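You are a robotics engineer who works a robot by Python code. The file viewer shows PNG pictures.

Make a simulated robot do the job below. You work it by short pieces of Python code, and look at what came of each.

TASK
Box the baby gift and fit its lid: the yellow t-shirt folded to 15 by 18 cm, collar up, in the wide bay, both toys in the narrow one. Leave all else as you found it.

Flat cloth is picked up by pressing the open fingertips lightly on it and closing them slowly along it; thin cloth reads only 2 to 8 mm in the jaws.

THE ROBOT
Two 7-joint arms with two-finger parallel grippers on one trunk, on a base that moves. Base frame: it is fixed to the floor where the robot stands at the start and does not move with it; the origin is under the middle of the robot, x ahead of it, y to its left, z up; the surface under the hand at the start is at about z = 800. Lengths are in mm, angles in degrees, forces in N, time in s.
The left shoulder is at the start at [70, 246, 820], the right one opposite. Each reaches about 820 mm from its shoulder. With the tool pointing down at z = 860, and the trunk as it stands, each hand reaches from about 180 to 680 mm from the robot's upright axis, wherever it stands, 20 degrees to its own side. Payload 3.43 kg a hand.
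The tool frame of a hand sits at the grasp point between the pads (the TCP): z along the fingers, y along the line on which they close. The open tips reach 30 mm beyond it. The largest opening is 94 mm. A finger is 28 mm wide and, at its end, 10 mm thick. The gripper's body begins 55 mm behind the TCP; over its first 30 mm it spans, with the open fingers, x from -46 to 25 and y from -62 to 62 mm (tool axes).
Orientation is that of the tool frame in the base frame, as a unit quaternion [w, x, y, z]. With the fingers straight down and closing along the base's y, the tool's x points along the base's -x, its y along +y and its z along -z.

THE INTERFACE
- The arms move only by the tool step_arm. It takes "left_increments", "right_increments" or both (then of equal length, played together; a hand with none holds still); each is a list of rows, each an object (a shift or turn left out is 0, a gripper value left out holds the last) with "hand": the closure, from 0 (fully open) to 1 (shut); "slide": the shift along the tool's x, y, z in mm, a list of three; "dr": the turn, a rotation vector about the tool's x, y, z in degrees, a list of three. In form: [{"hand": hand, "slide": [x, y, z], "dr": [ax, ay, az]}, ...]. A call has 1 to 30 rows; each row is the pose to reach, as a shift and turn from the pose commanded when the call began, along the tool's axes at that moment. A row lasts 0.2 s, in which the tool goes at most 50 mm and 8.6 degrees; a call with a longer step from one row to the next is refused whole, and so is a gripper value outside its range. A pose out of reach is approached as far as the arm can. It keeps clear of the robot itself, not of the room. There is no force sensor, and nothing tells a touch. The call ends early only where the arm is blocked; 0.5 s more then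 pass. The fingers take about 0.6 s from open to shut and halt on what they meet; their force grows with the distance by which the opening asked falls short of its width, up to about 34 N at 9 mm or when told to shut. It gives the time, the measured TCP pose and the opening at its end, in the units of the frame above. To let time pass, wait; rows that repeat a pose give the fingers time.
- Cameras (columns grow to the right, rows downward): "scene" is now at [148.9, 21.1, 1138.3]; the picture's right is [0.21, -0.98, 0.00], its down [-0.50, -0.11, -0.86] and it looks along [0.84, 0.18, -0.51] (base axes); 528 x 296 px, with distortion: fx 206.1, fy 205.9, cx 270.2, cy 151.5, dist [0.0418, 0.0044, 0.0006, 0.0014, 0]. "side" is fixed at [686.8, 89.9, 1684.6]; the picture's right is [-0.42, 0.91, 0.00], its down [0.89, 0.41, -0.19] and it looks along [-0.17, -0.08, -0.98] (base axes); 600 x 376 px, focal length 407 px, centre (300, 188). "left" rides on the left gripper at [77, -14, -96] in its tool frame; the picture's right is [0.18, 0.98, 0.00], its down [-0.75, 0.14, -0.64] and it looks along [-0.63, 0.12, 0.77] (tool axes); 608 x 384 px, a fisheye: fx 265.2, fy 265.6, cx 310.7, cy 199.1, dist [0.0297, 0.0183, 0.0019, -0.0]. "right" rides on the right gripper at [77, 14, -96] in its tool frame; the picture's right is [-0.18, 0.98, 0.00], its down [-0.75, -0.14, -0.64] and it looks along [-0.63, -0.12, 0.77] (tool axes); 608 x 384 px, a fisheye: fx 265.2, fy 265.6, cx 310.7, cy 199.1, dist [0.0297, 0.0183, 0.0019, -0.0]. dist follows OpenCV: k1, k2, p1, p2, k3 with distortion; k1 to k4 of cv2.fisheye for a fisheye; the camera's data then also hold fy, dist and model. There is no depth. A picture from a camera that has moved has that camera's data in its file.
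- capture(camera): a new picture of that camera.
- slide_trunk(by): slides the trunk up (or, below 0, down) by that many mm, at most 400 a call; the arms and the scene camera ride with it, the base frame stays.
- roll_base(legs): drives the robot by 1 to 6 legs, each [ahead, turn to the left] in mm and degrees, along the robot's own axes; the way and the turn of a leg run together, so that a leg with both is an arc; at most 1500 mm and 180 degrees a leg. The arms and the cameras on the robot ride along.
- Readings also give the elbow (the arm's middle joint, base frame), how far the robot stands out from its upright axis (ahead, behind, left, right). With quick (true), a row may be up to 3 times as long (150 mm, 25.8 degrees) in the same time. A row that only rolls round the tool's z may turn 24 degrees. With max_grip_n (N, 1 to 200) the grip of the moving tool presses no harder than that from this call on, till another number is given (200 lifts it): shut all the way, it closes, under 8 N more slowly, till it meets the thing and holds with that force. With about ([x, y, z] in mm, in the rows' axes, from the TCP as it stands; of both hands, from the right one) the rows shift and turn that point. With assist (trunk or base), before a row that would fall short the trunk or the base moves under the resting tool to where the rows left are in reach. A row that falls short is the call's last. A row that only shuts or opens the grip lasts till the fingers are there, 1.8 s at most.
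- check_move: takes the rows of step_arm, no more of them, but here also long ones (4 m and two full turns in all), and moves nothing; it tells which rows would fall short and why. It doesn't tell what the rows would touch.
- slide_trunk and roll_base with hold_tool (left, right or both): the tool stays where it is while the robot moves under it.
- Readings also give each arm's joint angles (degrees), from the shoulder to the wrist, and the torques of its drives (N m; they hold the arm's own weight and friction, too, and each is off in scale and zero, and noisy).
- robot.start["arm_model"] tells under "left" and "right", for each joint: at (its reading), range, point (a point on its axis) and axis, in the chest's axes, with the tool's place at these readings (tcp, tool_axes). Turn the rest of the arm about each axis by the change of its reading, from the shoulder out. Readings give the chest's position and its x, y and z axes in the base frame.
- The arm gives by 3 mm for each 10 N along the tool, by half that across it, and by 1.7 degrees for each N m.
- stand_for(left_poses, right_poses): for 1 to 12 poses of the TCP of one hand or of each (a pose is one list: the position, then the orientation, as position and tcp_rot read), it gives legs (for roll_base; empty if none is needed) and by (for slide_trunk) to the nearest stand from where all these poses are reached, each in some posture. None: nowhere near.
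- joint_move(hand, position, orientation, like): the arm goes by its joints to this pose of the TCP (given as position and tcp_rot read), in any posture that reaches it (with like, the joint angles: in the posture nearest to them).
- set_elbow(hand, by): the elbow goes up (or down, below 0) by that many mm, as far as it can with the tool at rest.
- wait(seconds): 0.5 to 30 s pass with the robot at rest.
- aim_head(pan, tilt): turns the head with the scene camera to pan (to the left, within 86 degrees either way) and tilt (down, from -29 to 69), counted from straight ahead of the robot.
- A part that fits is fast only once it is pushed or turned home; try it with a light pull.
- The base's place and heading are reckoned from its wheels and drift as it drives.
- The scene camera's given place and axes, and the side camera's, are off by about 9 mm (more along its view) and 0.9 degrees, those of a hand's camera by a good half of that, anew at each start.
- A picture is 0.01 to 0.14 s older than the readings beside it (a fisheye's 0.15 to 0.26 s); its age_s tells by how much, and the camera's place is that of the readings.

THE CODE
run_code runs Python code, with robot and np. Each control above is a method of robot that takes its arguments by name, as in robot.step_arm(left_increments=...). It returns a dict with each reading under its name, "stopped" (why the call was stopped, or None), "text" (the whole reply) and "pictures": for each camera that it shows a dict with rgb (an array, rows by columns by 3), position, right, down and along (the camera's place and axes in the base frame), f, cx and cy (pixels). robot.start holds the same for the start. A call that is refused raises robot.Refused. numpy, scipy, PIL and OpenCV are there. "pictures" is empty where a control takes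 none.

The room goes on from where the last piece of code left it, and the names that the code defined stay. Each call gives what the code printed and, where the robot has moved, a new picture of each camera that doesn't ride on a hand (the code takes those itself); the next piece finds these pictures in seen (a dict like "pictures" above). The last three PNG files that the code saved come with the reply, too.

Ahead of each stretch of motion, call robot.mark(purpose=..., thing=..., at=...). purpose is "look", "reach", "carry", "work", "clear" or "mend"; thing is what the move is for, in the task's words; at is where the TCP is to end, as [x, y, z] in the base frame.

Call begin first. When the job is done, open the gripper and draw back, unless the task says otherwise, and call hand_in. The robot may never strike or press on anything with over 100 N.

Request:
begin()

```text
The code runs in /workdir/runs/start0.
time: 0.0
left_position: [471.0, 292.6, 973.5]
left_tcp_rot: [0.0, 0.0, 1.0, 0.0]
left_finger_gap: 93.9
left_joint angles: [169.5, -6.4, -15.6, 75.4, 48.9, -118.2, 26.5]
left_joint torques: [11.37, -0.43, -1.11, -7.1, -0.05, 0.02, 0.04]
left_elbow: [151.9, 222.1, 1099.4]
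right_position: [341.5, -106.9, 1039.3]
right_tcp_rot: [0.001, -0.001, 1.0, 0.0]
right_finger_gap: 94.2
right_joint angles: [169.6, 22.2, 57.2, 81.8, 33.4, -142.1, 105.1]
right_joint torques: [6.44, 0.96, 3.0, -8.71, 0.02, -0.04, 0.01]
right_elbow: [135.0, -331.0, 1091.3]
trunk travel left (down, up): [-400.0, 440.0]
robot x, y, heading: [0.7, 0.2, 0.0]
stands out: [528.0, 272.0, 356.0, 412.0]
chest position: [-0.0, -1.2, 818.9]
chest axes: [[1.0, 0.0, -0.0001], [0.0, 1.0, 0.0], [0.0001, 0.0, 1.0]]
head pan, tilt: [12.0, 30.9]
at 0 s; pictures: scene, side
```

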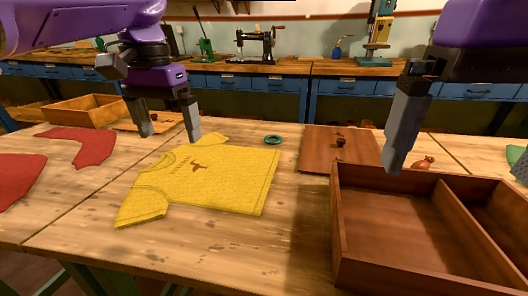

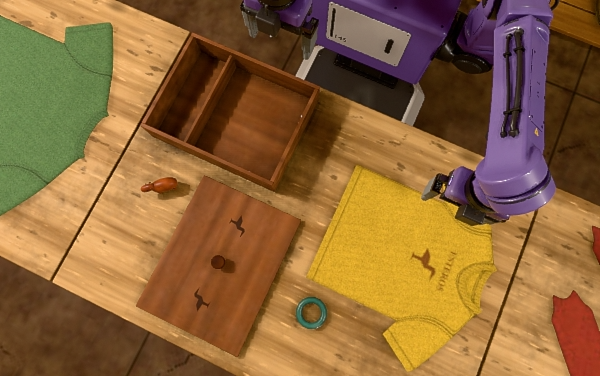

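```python
import numpy as np, cv2
from PIL import Image
S=robot.start
print(S.keys())
for k,v in S['pictures'].items():
    print(k,{a:(b if a!='rgb' else b.shape) for a,b in v.items()})
print(S['arm_model'])
def save(name,rgb,s=3,crop=None):
    if crop: rgb=rgb[crop[1]:crop[3],crop[0]:crop[2]]
    Image.fromarray(cv2.resize(np.ascontiguousarray(rgb),None,fx=s,fy=s,interpolation=cv2.INTER_CUBIC)).save(name)
save('side.png',S['pictures']['side']['rgb'],3)
save('scene.png',S['pictures']['scene']['rgb'],3)
```

```text
dict_keys(['stopped', 'text', 'time', 'left_position', 'left_tcp_rot', 'left_finger_gap', 'left_joint angles', 'left_joint torques', 'left_elbow', 'right_position', 'right_tcp_rot', 'right_finger_gap', 'right_joint angles', 'right_joint torques', 'right_elbow', 'trunk travel left (down, up)', 'robot x, y, heading', 'stands out', 'chest position', 'chest axes', 'head pan, tilt', 'pictures', 'arm_model'])
scene {'position': array([ 148.9,   21.1, 1138.3]), 'right': array([ 0.2079, -0.9781,  0.    ]), 'down': array([-0.502 , -0.1067, -0.8583]), 'along': array([ 0.8395,  0.1785, -0.5132]), 'f': 206.1, 'cx': 270.2, 'cy': 151.5, 'fy': 205.9, 'dist': array([0.0418, 0.0044, 0.0006, 0.0014, 0.    ]), 'model': 'radial', 'age_s': 0.05, 'rgb': (296, 528, 3)}
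right {'position': array([ 265.8,  -90.4, 1136.6]), 'right': array([1.841e-01, 9.829e-01, 3.000e-04]), 'down': array([ 0.7536, -0.1413,  0.6418]), 'along': array([ 0.6309, -0.118 , -0.7668]), 'f': 265.2, 'cx': 310.7, 'cy': 199.1, 'fy': 265.6, 'dist': array([ 0.0297,  0.0183,  0.0019, -0.    ]), 'model': 'fisheye', 'age_s': 0.25, 'rgb': (384, 608, 3)}
left {'position': array([ 397.6,  279.5, 1069.2]), 'right': array([-0.1844,  0.9828,  0.0014]), 'down': array([0.7538, 0.1406, 0.6418]), 'along': array([ 0.6306,  0.1194, -0.7668]), 'f': 265.2, 'cx': 310.7, 'cy': 199.1, 'fy': 265.6, 'dist': array([ 0.0297,  0.0183,  0.0019, -0.    ]), 'model': 'fisheye', 'age_s': 0.219, 'rgb': (384, 608, 3)}
side {'position': array([ 686.8,   89.9, 1684.6]), 'right': array([-0.4218,  0.9067,  0.    ]), 'down': array([ 0.89  ,  0.414 , -0.1909]), 'along': array([-0.1731, -0.0805, -0.9816]), 'f': 406.6, 'cx': 300.0, 'cy': 188.0, 'age_s': 0.083, 'rgb': (376, 600, 3)}
{'left': {'at': [169.5, -6.44, -15.63, 75.43, 48.87, -118.22, 26.47], 'range': [[-66.0, 170.0], [-23.0, 147.0], [-147.0, 147.0], [2.0, 144.0], [-164.0, 164.0], [-164.0, 164.0], [-172.0, 172.0]], 'point': [[69.9, 177.1, 0.1], [69.9, 246.3, 0.1], [85.6, 236.5, 84.9], [150.6, 221.7, 278.7], [252.2, 241.2, 319.0], [472.2, 293.7, 342.8], [472.2, 293.7, 287.8]], 'axis': [[0.0, -1.0, 0.0], [-0.9833, 0.0, 0.1821], [-0.181, 0.1121, -0.9771], [-0.2452, 0.957, 0.1552], [-0.9673, -0.2309, -0.1047], [-0.3862, -0.7752, 0.4999], [-0.0003, -0.0002, 1.0]], 'slides': [False, False, False, False, False, False, False], 'tcp': [472.3, 293.8, 152.8], 'tool_axes': [[-1.0, 0.0, -0.0003], [0.0, 1.0, 0.0002], [0.0003, 0.0002, -1.0]]}, 'right': {'at': [169.6, 22.17, 57.15, 81.79, 33.45, -142.08, 105.09], 'range': [[-66.0, 170.0], [-23.0, 147.0], [-147.0, 147.0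], [2.0, 144.0], [-164.0, 164.0], [-164.0, 164.0], [-172.0, 172.0]], 'point': [[69.9, -177.1, 0.1], [69.9, -246.3, 0.1], [84.4, -279.1, 79.2], [135.8, -332.5, 270.2], [203.3, -270.2, 332.6], [341.7, -107.3, 410.3], [341.8, -107.3, 355.3]], 'axis': [[0.0, -1.0, 0.0], [0.9836, 0.0, -0.1804], [0.1671, -0.3773, 0.9109], [-0.7894, 0.5023, 0.3529], [0.6085, 0.7161, 0.3418], [0.8361, 0.2265, -0.4997], [0.0006, 0.0002, -1.0]], 'slides': [False, False, False, False, False, False, False], 'tcp': [341.8, -107.3, 220.3], 'tool_axes': [[-1.0, -0.0012, -0.0005], [-0.0012, 1.0, 0.0002], [0.0006, 0.0002, -1.0]]}}
at 0 s; pictures: side.png, scene.png
```

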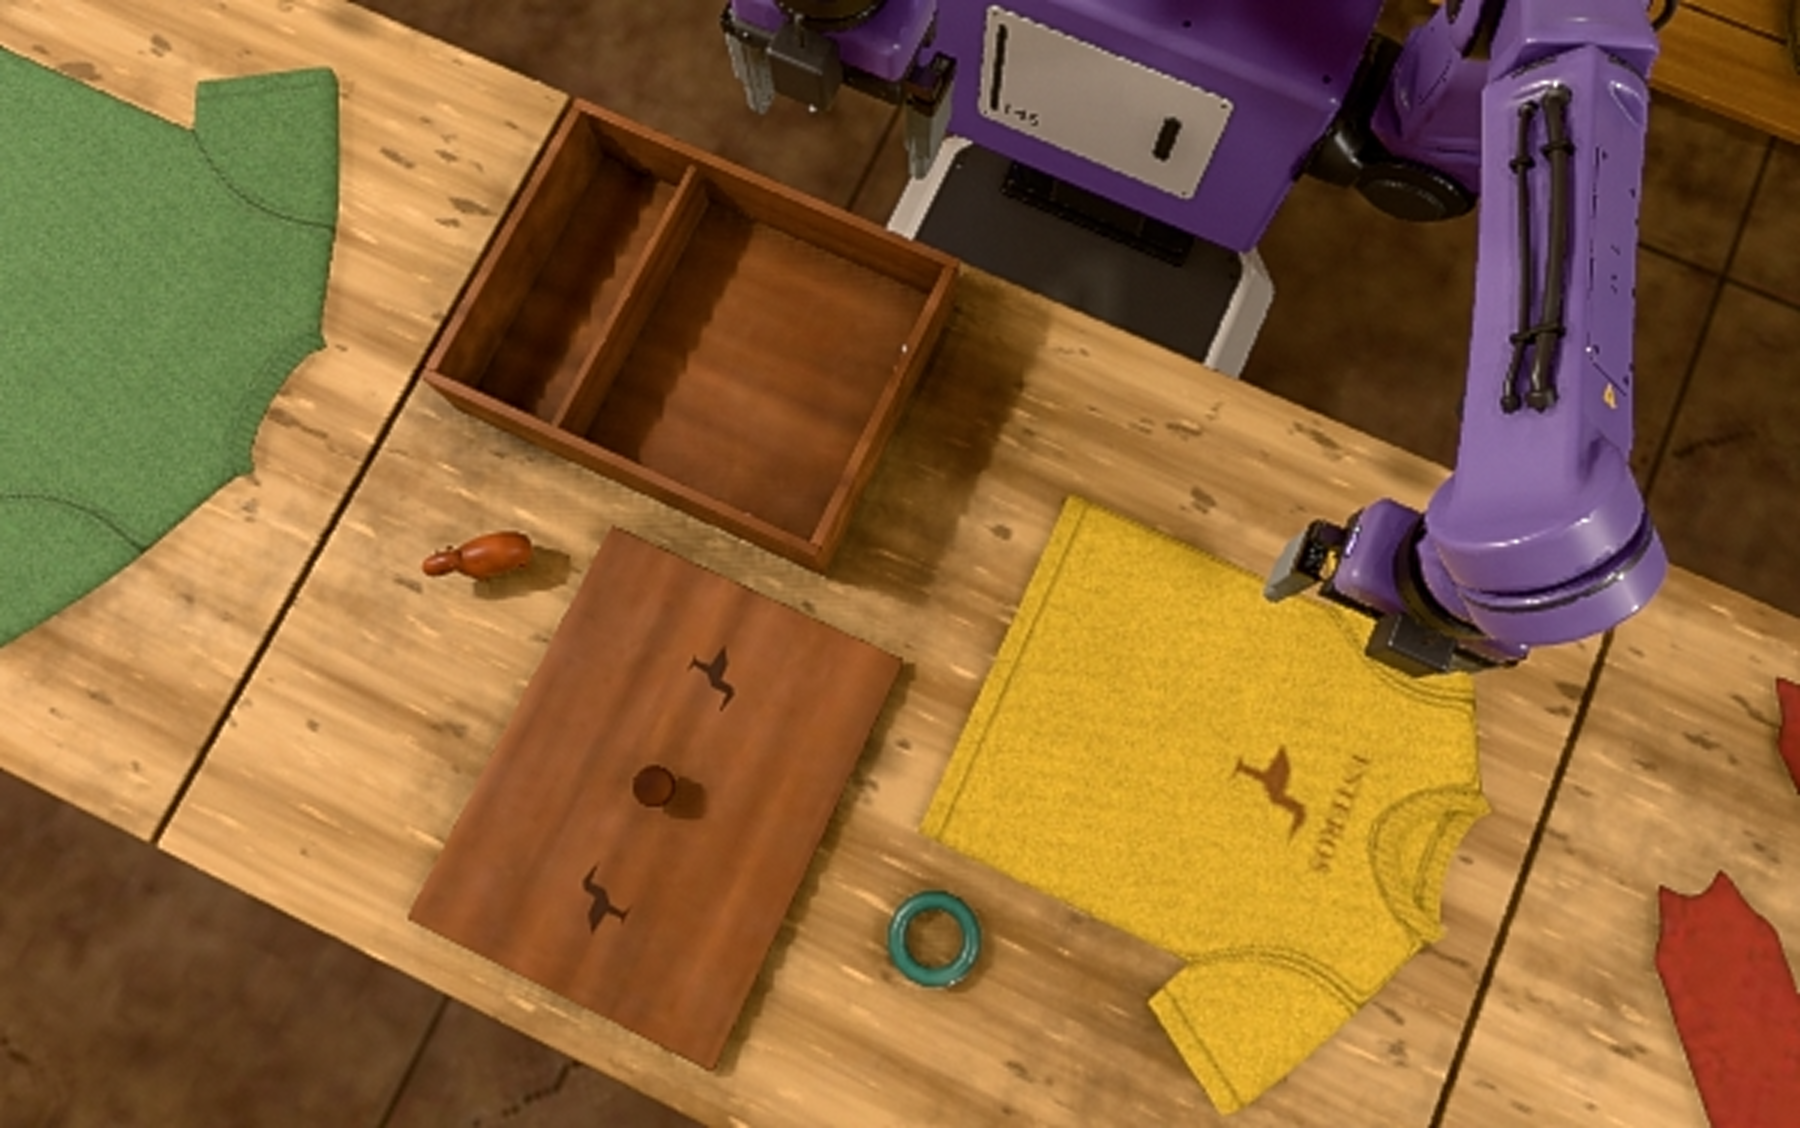

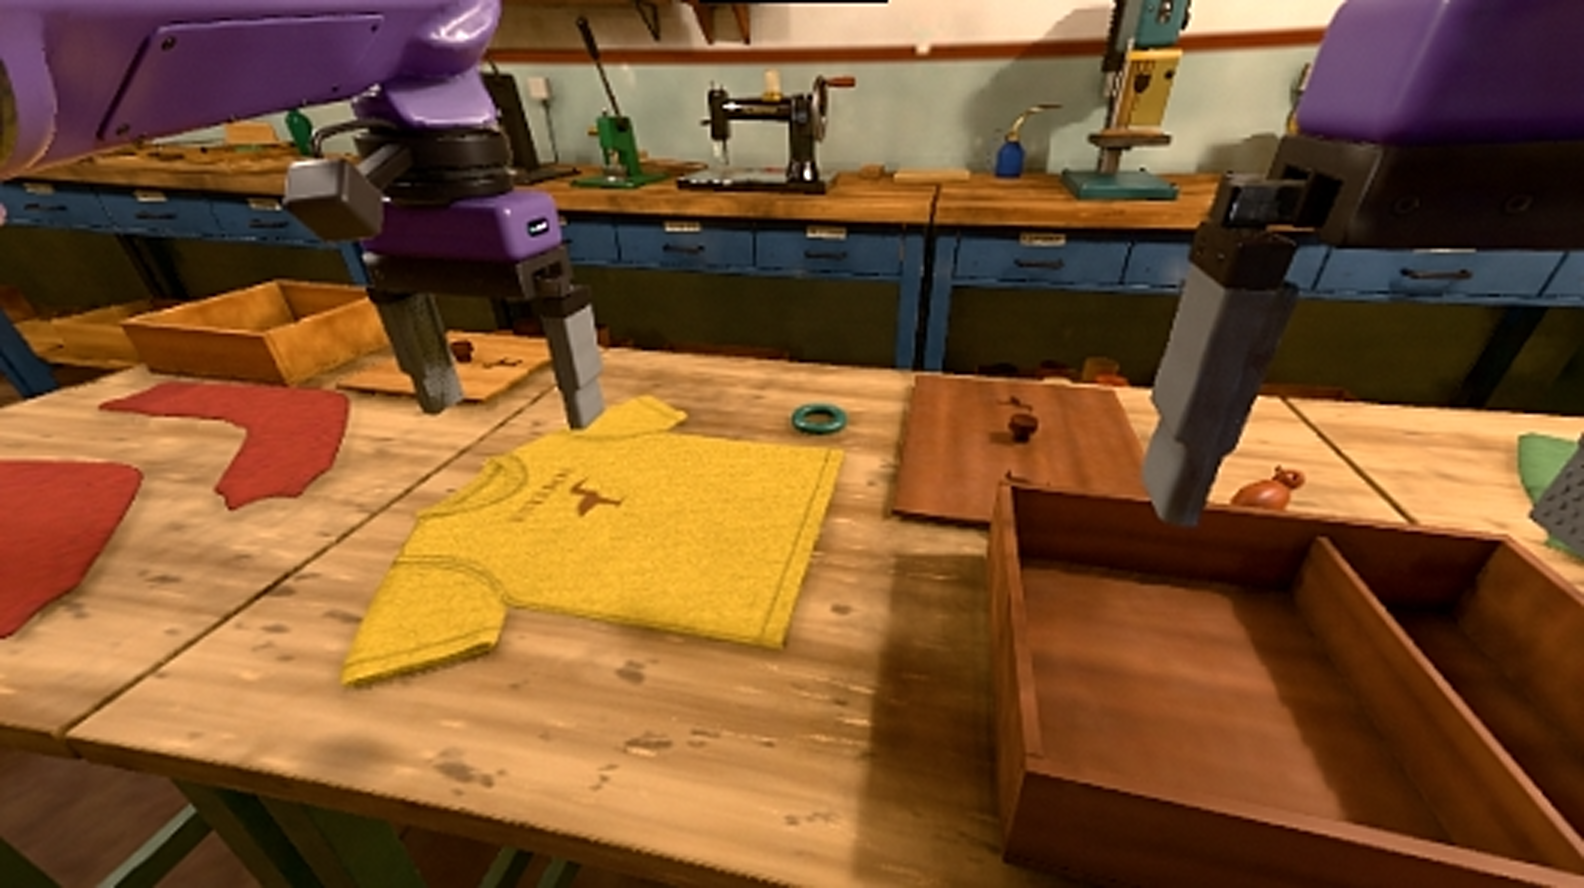

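```python
save('left.png',S['pictures']['left']['rgb'],2.5)
save('right.png',S['pictures']['right']['rgb'],2.5)
from scipy.spatial.transform import Rotation as Rot
def Rm(c): return np.array([c['right'],c['down'],c['along']],float)
def ray(c,u,v):
    K=np.array([[c['f'],0,c['cx']],[0,c.get('fy',c['f']),c['cy']],[0,0,1.]])
    p=np.array([[[u,v]]],float)
    m=c.get('model')
    if m=='fisheye': q=cv2.fisheye.undistortPoints(p,K,np.array(c['dist'],float))[0,0]
    elif m=='radial': q=cv2.undistortPoints(p,K,np.array(c['dist'],float))[0,0]
    else: q=[(u-c['cx'])/c['f'],(v-c['cy'])/c['f']]
    d=Rm(c).T@np.array([q[0],q[1],1.]); return d/np.linalg.norm(d)
def hit(c,u,v,z):
    d=ray(c,u,v); p=np.array(c['position'],float); return p+d*(z-p[2])/d[2]
def proj(c,P):
    P=np.atleast_2d(np.array(P,float)); X=(P-np.array(c['position']))@Rm(c).T
    x=X[:,0]/X[:,2]; y=X[:,1]/X[:,2]; m=c.get('model')
    if m=='fisheye':
        r=np.hypot(X[:,0],X[:,1]); th=np.arctan2(r,X[:,2]); k=c['dist']
        td=th*(1+k[0]*th**2+k[1]*th**4+k[2]*th**6+k[3]*th**8); s=td/np.maximum(r,1e-9)
        x=X[:,0]*s; y=X[:,1]*s
    elif m=='radial':
        k1,k2,p1,p2,k3=c['dist']; r2=x*x+y*y; f=1+k1*r2+k2*r2**2+k3*r2**3
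        x,y=x*f+2*p1*x*y+p2*(r2+2*x*x), y*f+p1*(r2+2*y*y)+2*p2*x*y
    return np.stack([c['f']*x+c['cx'],c.get('fy',c['f'])*y+c['cy']],1)
def tri(obs):
    A=np.zeros((3,3));b=np.zeros(3)
    for c,u,v in obs:
        d=ray(c,u,v);M=np.eye(3)-np.outer(d,d);A+=M;b+=M@np.array(c['position'])
    P=np.linalg.solve(A,b)
    return P.round(1),[round(float(np.linalg.norm(np.cross(P-c['position'],ray(c,u,v)))),1) for c,u,v in obs]
def ortho(c,z,x0,x1,y0,y1,s=2,grid=50):
    # up = +x, left = +y
    xs=np.arange(x1,x0,-1/s); ys=np.arange(y1,y0,-1/s)
    X,Y=np.meshgrid(xs,ys,indexing='ij'); P=np.stack([X.ravel(),Y.ravel(),np.full(X.size,z)],1)
    uv=proj(c,P).astype(np.float32); 
    bad=((P-c['position'])@np.array(c['along']))<=0; uv[bad]=-10
    im=cv2.remap(c['rgb'],uv[:,0].reshape(X.shape),uv[:,1].reshape(X.shape),cv2.INTER_CUBIC)
    if grid:
        ov=im.copy()
        for x in range(int(np.ceil(x0/grid)*grid),int(x1),grid):
            r=int((x1-x)*s); cv2.line(ov,(0,r),(im.shape[1],r),(255,255,255),1); cv2.putText(im,str(x),(2,r-2),0,0.45,(0,255,255),1);cv2.putText(ov,str(x),(2,r-2),0,0.45,(0,255,255),1)
        for y in range(int(np.ceil(y0/grid)*grid),int(y1),grid):
            q=int((y1-y)*s); cv2.line(ov,(q,0),(q,im.shape[0]),(255,255,255),1); cv2.putText(im,str(y),(q+2,12),0,0.45,(0,255,255),1);cv2.putText(ov,str(y),(q+2,12),0,0.45,(0,255,255),1)
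        im=cv2.addWeighted(im,0.7,ov,0.3,0)
    return im
P0=S['pictures']
Image.fromarray(ortho(P0['side'],800,200,900,-400,550,1.6)).save('o.png')
```

```text
at 0 s; pictures: left.png, right.png, o.png
```

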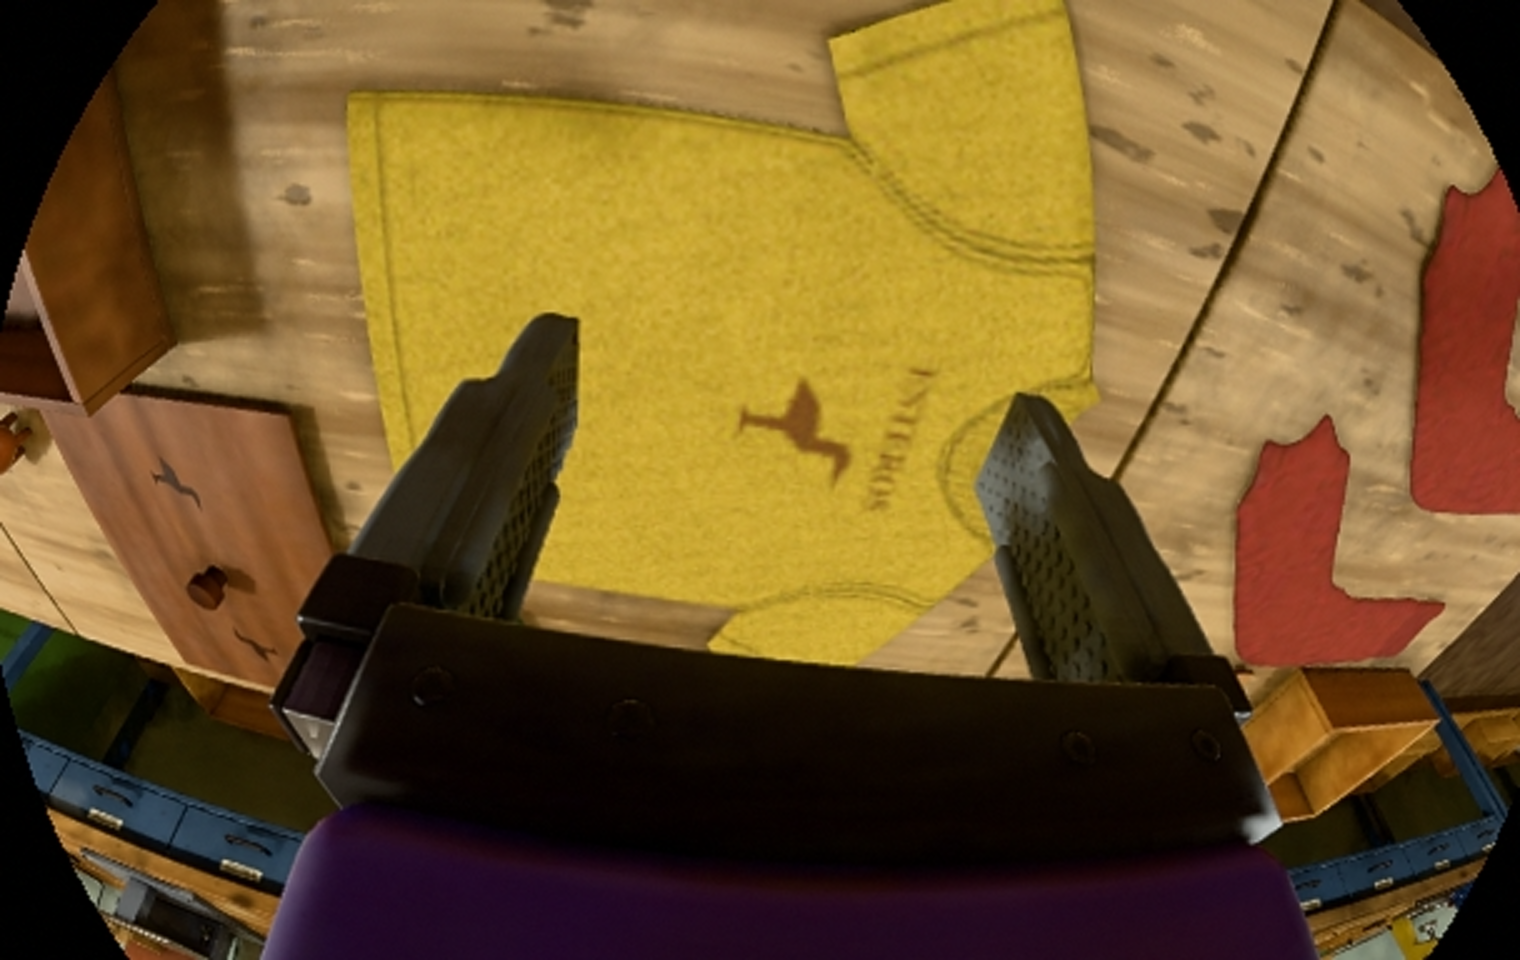

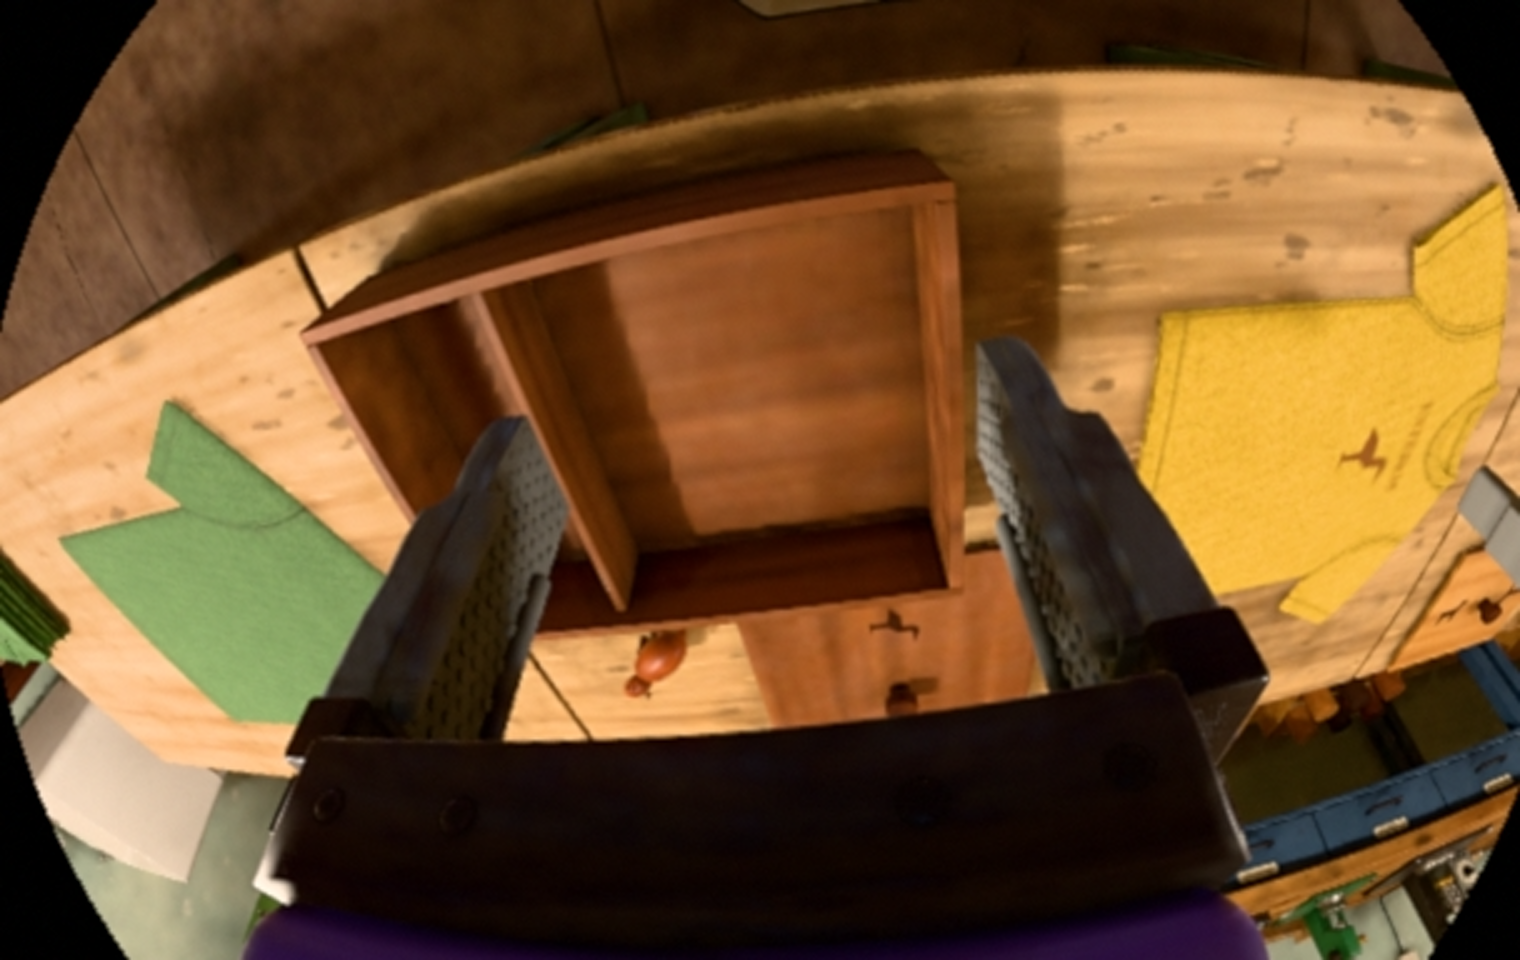

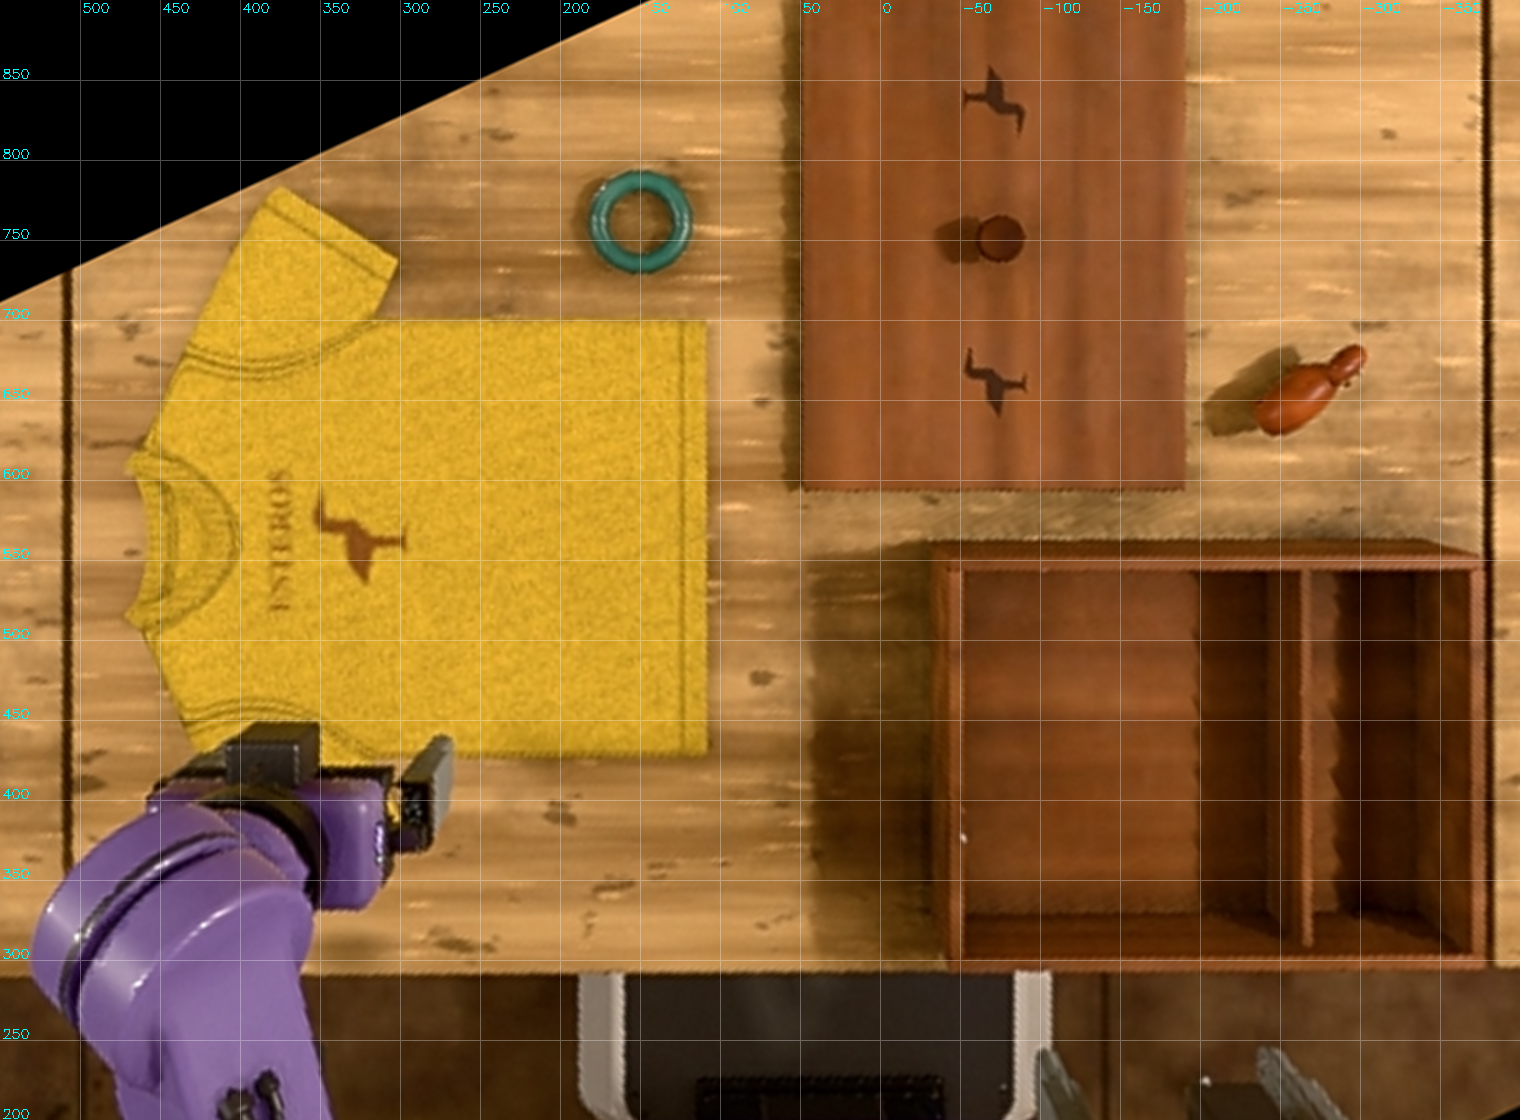

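```python
from scipy.optimize import least_squares
sc={'side':3,'scene':3,'left':2.5,'right':2.5}
obs={
'hemN':dict(side=(1070,495),scene=(783,648),left=(349,93),right=(1163,313)),
'hemF':dict(side=(920,830),scene=(844,451)),
'cuffNi':dict(scene=(497,648),left=(829,39),right=(1415,248)),
'pitN':dict(scene=(510,604),left=(850,138),right=(1415,298)),
'cuffNo':dict(scene=(342,685),right=(1498,184)),
'cuffFo':dict(side=(1228,1114),scene=(648,396),right=(1318,623)),
'cuffFi':dict(side=(1148,1001),scene=(687,416),left=(707,646),right=(1280,607)),
'knot':dict(side=(1200,497),scene=(841,609),left=(296,194),right=(1103,385)),
'tail':dict(side=(1283,745),scene=(581,517),left=(804,377),right=(1376,429)),
'beak':dict(side=(1292,838),scene=(590,479),left=(835,488),right=(1374,478)),
'colN':dict(side=(1491,810),scene=(415,516),left=(1099,400)),
'bNL':dict(side=(959,265),scene=(1027,768),right=(955,183)),
'bFL':dict(side=(820,556),scene=(1000,484),left=(88,414),right=(962,592)),
'bNR':dict(side=(577,98),right=(302,333)),
'bFR':dict(side=(424,376),scene=(1507,535)),
'divF':dict(side=(556,424),scene=(1322,538),right=(621,610)),
'divN':dict(side=(694,168),right=(480,292)),
'lNL':dict(side=(902,659),scene=(892,511),left=(290,412)),
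'lFL':dict(side=(713,1070),scene=(917,374)),
'lFR':dict(side=(409,917),scene=(1113,387)),
'knob':dict(side=(653,786),scene=(1023,419),left=(203,592),right=(902,700)),
'ring':dict(side=(934,938),scene=(819,417)),
'head':dict(side=(440,565),scene=(1290,478),right=(637,686)),
'body':dict(side=(495,553),scene=(1262,497),right=(660,658)),
'bFLb':dict(side=(826,574),left=(176,343)),
'bNLb':dict(scene=(1005,858),right=(918,150)),
}
def px(cam,p): s=sc[cam]; return ((p[0]+.5)/s-.5,(p[1]+.5)/s-.5)
for k,o in obs.items(): print(k,tri([(P0[c],*px(c,p)) for c,p in o.items()]))
cams=['side','scene','left','right']
def adj(c,d):
    c=dict(c); R=Rm(c); R2=Rot.from_rotvec(np.radians(d[3:])).as_matrix()@R
    c['position']=np.array(c['position'])+R.T@d[:3]; c['right'],c['down'],c['along']=R2; return c
names=list(obs)
X0=np.array([tri([(P0[c],*px(c,p)) for c,p in obs[k].items()])[0] for k in names])
flat=['hemN','hemF','cuffNi','pitN','cuffNo','cuffFo','cuffFi','tail','beak','colN']
def res(v):
    D=v[:24].reshape(4,6); X=v[25:].reshape(-1,3); zt=v[24]; r=[]
    C={c:adj(P0[c],D[i]) for i,c in enumerate(cams)}
    for j,k in enumerate(names):
        for c,p in obs[k].items(): r+=list((proj(C[c],X[j])[0]-px(c,p))/0.8)
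        if k in flat: r.append((X[j,2]-zt-3)/1.0)
        if k in ('knot','bFLb','bNLb'): r.append((X[j,2]-zt)/1.0)
    ix=names.index
    for a in ['bFL','bNR','bFR']: r.append((X[ix(a),2]-X[ix('bNL'),2])/0.5)
    for a in ['lFL','lFR']: r.append((X[ix(a),2]-X[ix('lNL'),2])/0.5)
    for i,c in enumerate(cams):
        s=1 if i<2 else .55
        r+=list(D[i,:3]/(np.array([4.5,4.5,7])*s))+list(D[i,3:]/(0.55*s))
    r.append((zt-800)/5)
    return np.array(r)
sol=least_squares(res,np.r_[np.zeros(24),800,X0.ravel()],loss='soft_l1')
D=sol.x[:24].reshape(4,6); print(D.round(2),sol.x[24],np.sqrt(np.mean(sol.fun**2)))
for k,x in zip(names,sol.x[25:].reshape(-1,3)): print(k,x.round(1))
CAL=dict(zip(cams,D))
save('a.png',P0['scene']['rgb'],8,(100,120,300,240))
save('b.png',P0['scene']['rgb'],8,(250,115,450,200))
save('c.png',P0['left']['rgb'],8,(0,130,160,290))
```

```text
hemN (array([435.6, 106.7, 806.9]), [4.8, 4.5, 3.4, 3.8])
hemF (array([698.9, 106.8, 811.6]), [3.2, 3.2])
cuffNi (array([400.1, 297.6, 807.9]), [4.6, 2.2, 5.0])
pitN (array([436.3, 312.6, 808.9]), [3.3, 3.5, 4.4])
cuffNo (array([359. , 379.2, 800.6]), [3.1, 3.1])
cuffFo (array([784.8, 366. , 813.1]), [9.7, 5.1, 6.8])
cuffFi (array([739.2, 295.5, 813.4]), [4.1, 2.7, 3.4, 5.8])
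knot (array([447.1, 105.4, 851.2]), [92.5, 42.2, 20.0, 54.2])
tail (array([540.1, 315.6, 813.2]), [4.1, 4.4, 3.5, 6.4])
beak (array([598.3, 343.4, 811. ]), [6.3, 6.6, 3.4, 3.7])
colN (array([519.5, 465.7, 806. ]), [5.1, 3.7, 2.9])
bNL (array([332.2, -33.3, 879.5]), [3.3, 3.4, 1.6])
bFL (array([565.2, -33. , 877.2]), [5.6, 4.0, 3.5, 4.8])
bNR (array([ 330.9, -335.3,  881.7]), [1.1, 1.1])
bFR (array([ 561.8, -335.1,  882.4]), [4.2, 4.2])
divF (array([ 552.9, -241.1,  871.2]), [4.5, 2.3, 2.8])
divN (array([ 341.3, -237. ,  873.5]), [1.2, 1.2])
lNL (array([597.4,  47.6, 813.2]), [2.4, 4.2, 3.7])
lFL (array([899.6,  46. , 818.7]), [4.0, 4.0])
lFR (array([ 897.6, -186.2,  822.1]), [4.1, 4.1])
knob (array([750.6, -71.5, 836.1]), [3.5, 5.7, 4.0, 3.6])
ring (array([760.5, 145.8, 816.2]), [3.1, 3.1])
head (array([ 673.9, -277.2,  845.6]), [5.1, 3.0, 2.1])
body (array([ 649.6, -250.2,  838.4]), [6.1, 3.4, 2.7])
bFLb (array([563. , -27.7, 806.9]), [2.1, 2.1])
bNLb (array([332.2, -35.9, 808.7]), [2.1, 2.1])
[[ 0.15  1.59 -3.91  0.14  0.37 -0.29]
 [-2.14  0.35  1.89  0.21  0.08 -0.43]
 [-1.2   1.03 -0.87 -0.16 -0.   -0.04]
 [-0.11 -2.91  1.08 -0.15 -0.07  0.43]] 802.4435938877042 5.964701349556134
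hemN [435.5 106.6 804.4]
hemF [705.2 106.7 805.3]
cuffNi [398.  298.  805.7]
pitN [434.  313.7 805.8]
cuffNo [352.9 372.9 805.3]
cuffFo [790.2 371.4 805.3]
cuffFi [744.4 297.4 805.9]
knot [480.8  72.8 802.6]
tail [542.4 318.1 805.8]
beak [601.4 346.7 805.4]
colN [523.  466.4 805. ]
bNL [332.2 -33.2 874. ]
bFL [567.1 -33.9 874. ]
bNR [ 331.3 -342.4  874. ]
bFR [ 566.  -341.7  874. ]
divF [ 557.4 -244.5  863.5]
divN [ 341.7 -242.5  864.3]
lNL [600.4  46.3 809.3]
lFL [909.5  44.7 809.3]
lFR [ 908.6 -192.3  809.3]
knob [754.6 -73.2 831. ]
ring [767.8 145.8 808.7]
head [ 680.1 -281.4  836.8]
body [ 655.5 -254.   829.5]
bFLb [567.  -33.3 802.5]
bNLb [331.5 -34.1 802.4]
at 0 s; pictures: a.png, b.png, c.png
```

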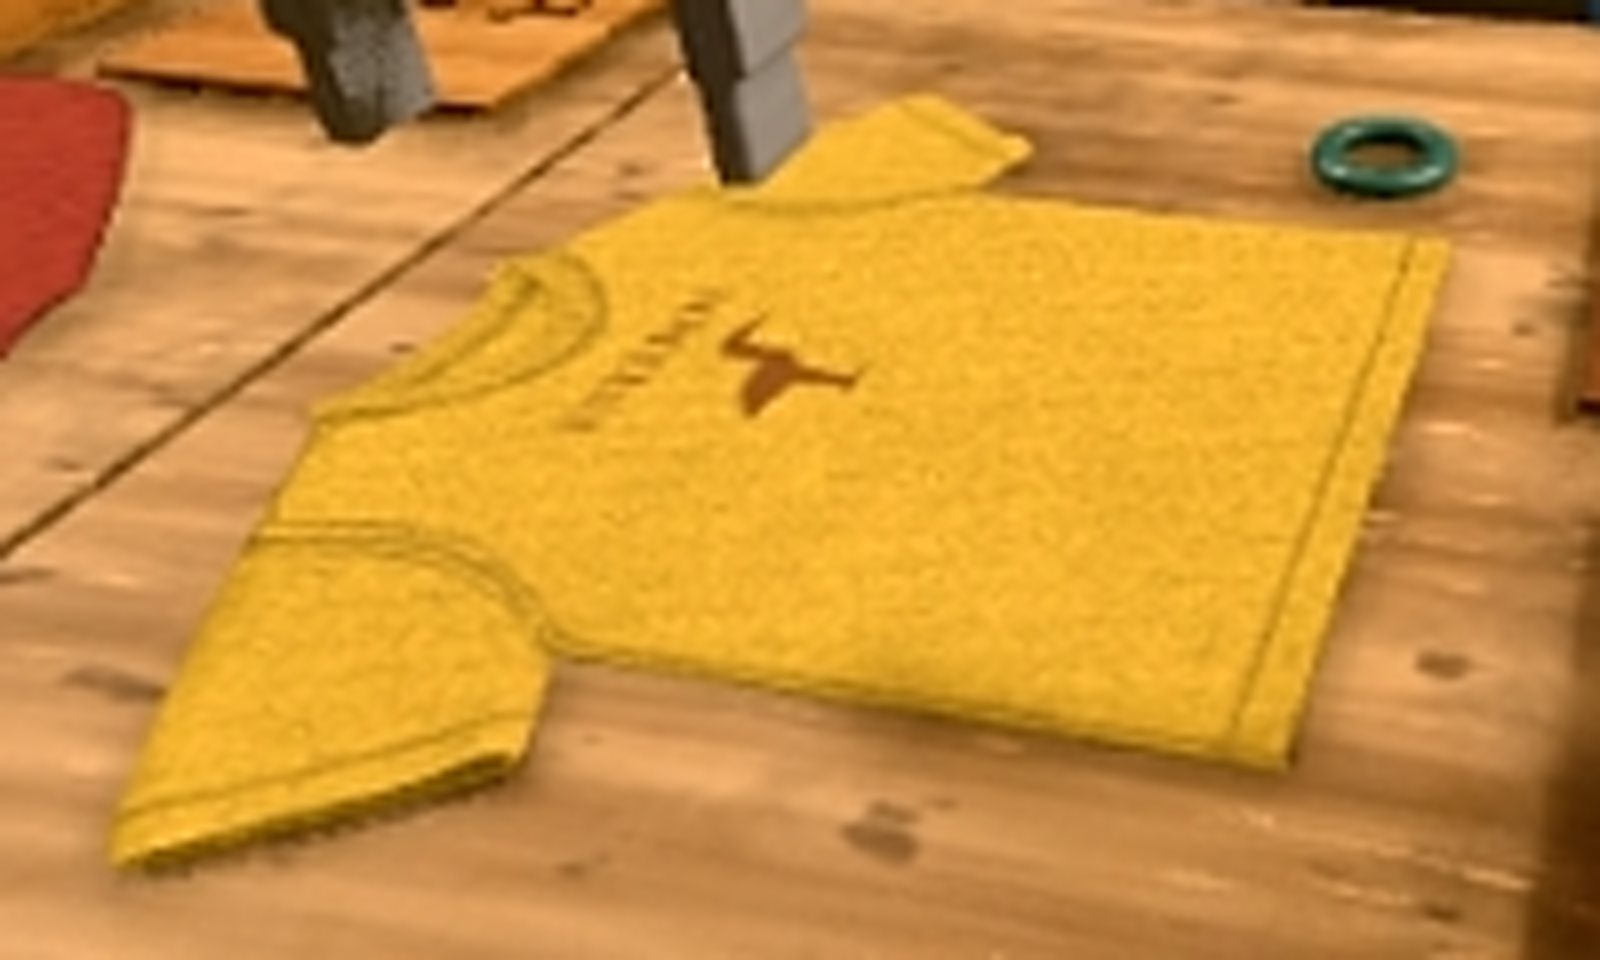

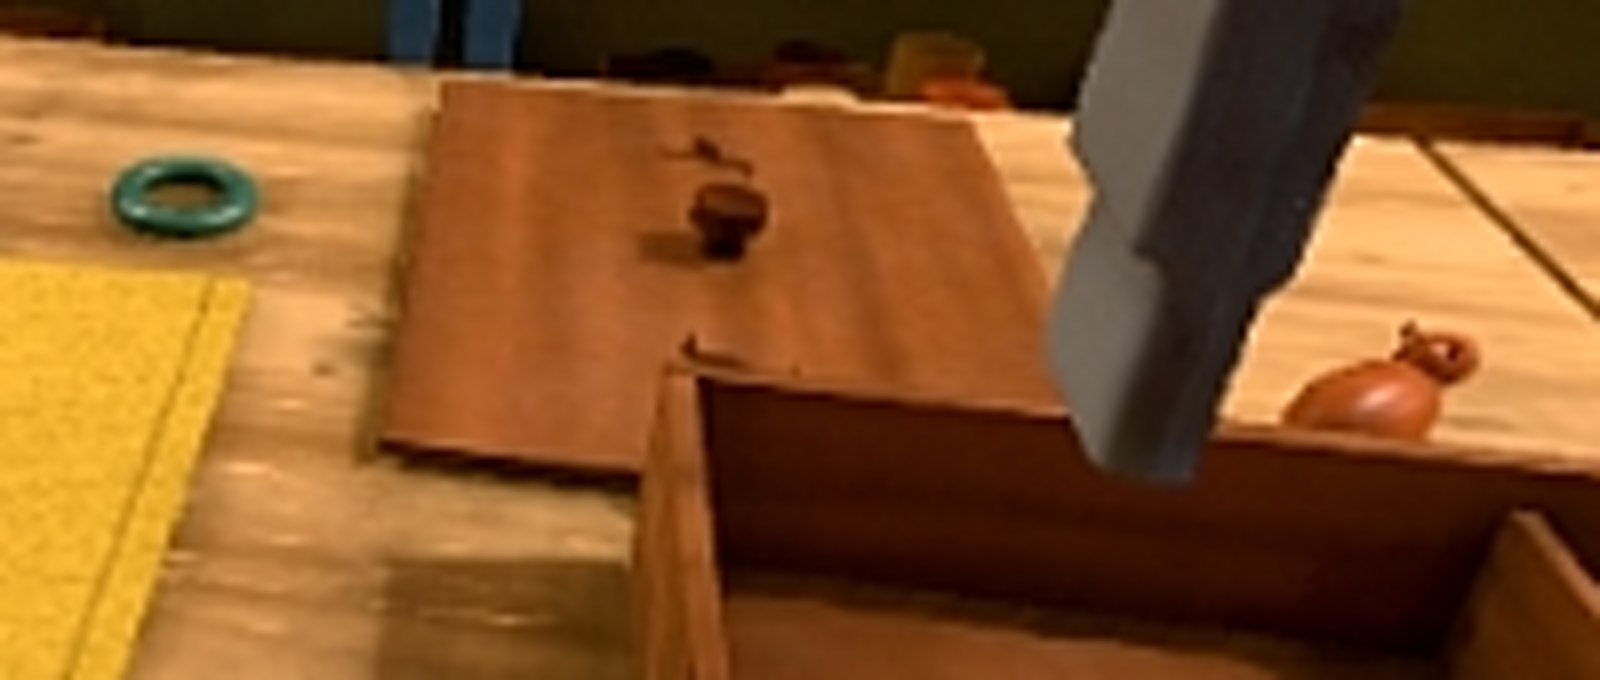

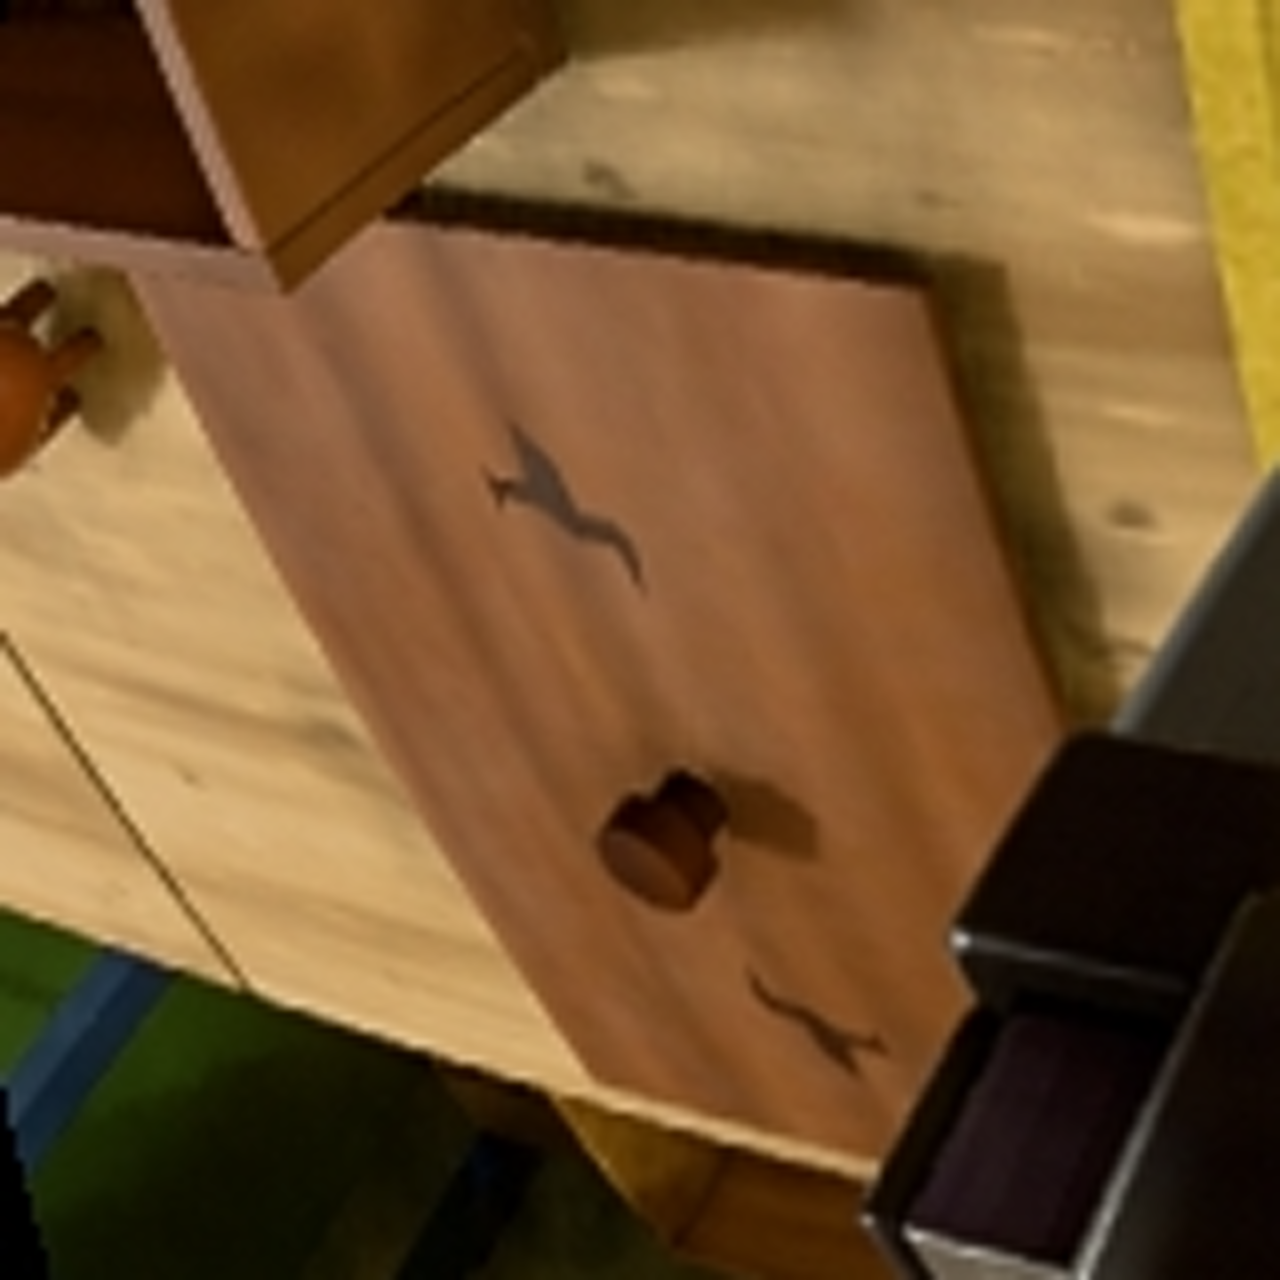

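```python
del obs['knot']['side']
sol=least_squares(res,np.r_[np.zeros(24),800,X0.ravel()],loss='soft_l1')
D=sol.x[:24].reshape(4,6); print(D.round(2),sol.x[24],np.sqrt(np.mean(sol.fun**2)))
for k,x in zip(names,sol.x[25:].reshape(-1,3)): print(k,x.round(1))
CAL=dict(zip(cams,D))
def cal(name,c): return adj(c,CAL[name])
Image.fromarray(ortho(cal('left',P0['left']),805,280,820,50,700,2.4)).save('a.png')
Image.fromarray(ortho(cal('scene',P0['scene']),803,250,1000,-100,1000,1.4)).save('b.png')
save('c.png',P0['side']['rgb'],10,(380,230,520,376))
```

```text
[[ 0.01  1.74 -3.75  0.1   0.34 -0.3 ]
 [-2.09  0.3   1.81  0.22  0.08 -0.42]
 [-1.21  1.01 -0.94 -0.18  0.   -0.03]
 [-0.07 -3.01  1.05 -0.15 -0.07  0.43]] 802.4478069823737 0.5525353238359253
hemN [435.4 106.5 804.5]
hemF [704.6 106.7 805.4]
cuffNi [397.8 297.9 805.7]
pitN [433.9 313.6 805.8]
cuffNo [352.8 372.8 805.3]
cuffFo [789.8 371.2 805.3]
cuffFi [744.  297.3 806. ]
knot [481.3  72.4 802.3]
tail [542.1 318.  805.8]
beak [601.1 346.6 805.5]
colN [522.8 466.4 805. ]
bNL [332.  -33.2 874.3]
bFL [566.8 -33.8 874.3]
bNR [ 331.  -342.   874.3]
bFR [ 565.5 -341.3  874.3]
divF [ 556.9 -244.2  863.9]
divN [ 341.3 -241.9  865.1]
lNL [600.   46.4 809.6]
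lFL [908.7  44.7 809.6]
lFR [ 907.7 -192.1  809.6]
knob [754.1 -73.1 831.2]
ring [767.2 145.8 809. ]
head [ 679.4 -281.   837.3]
body [ 654.8 -253.7  829.9]
bFLb [566.7 -33.2 802.6]
bNLb [331.4 -34.2 802.4]
at 0 s; pictures: a.png, b.png, c.png
```

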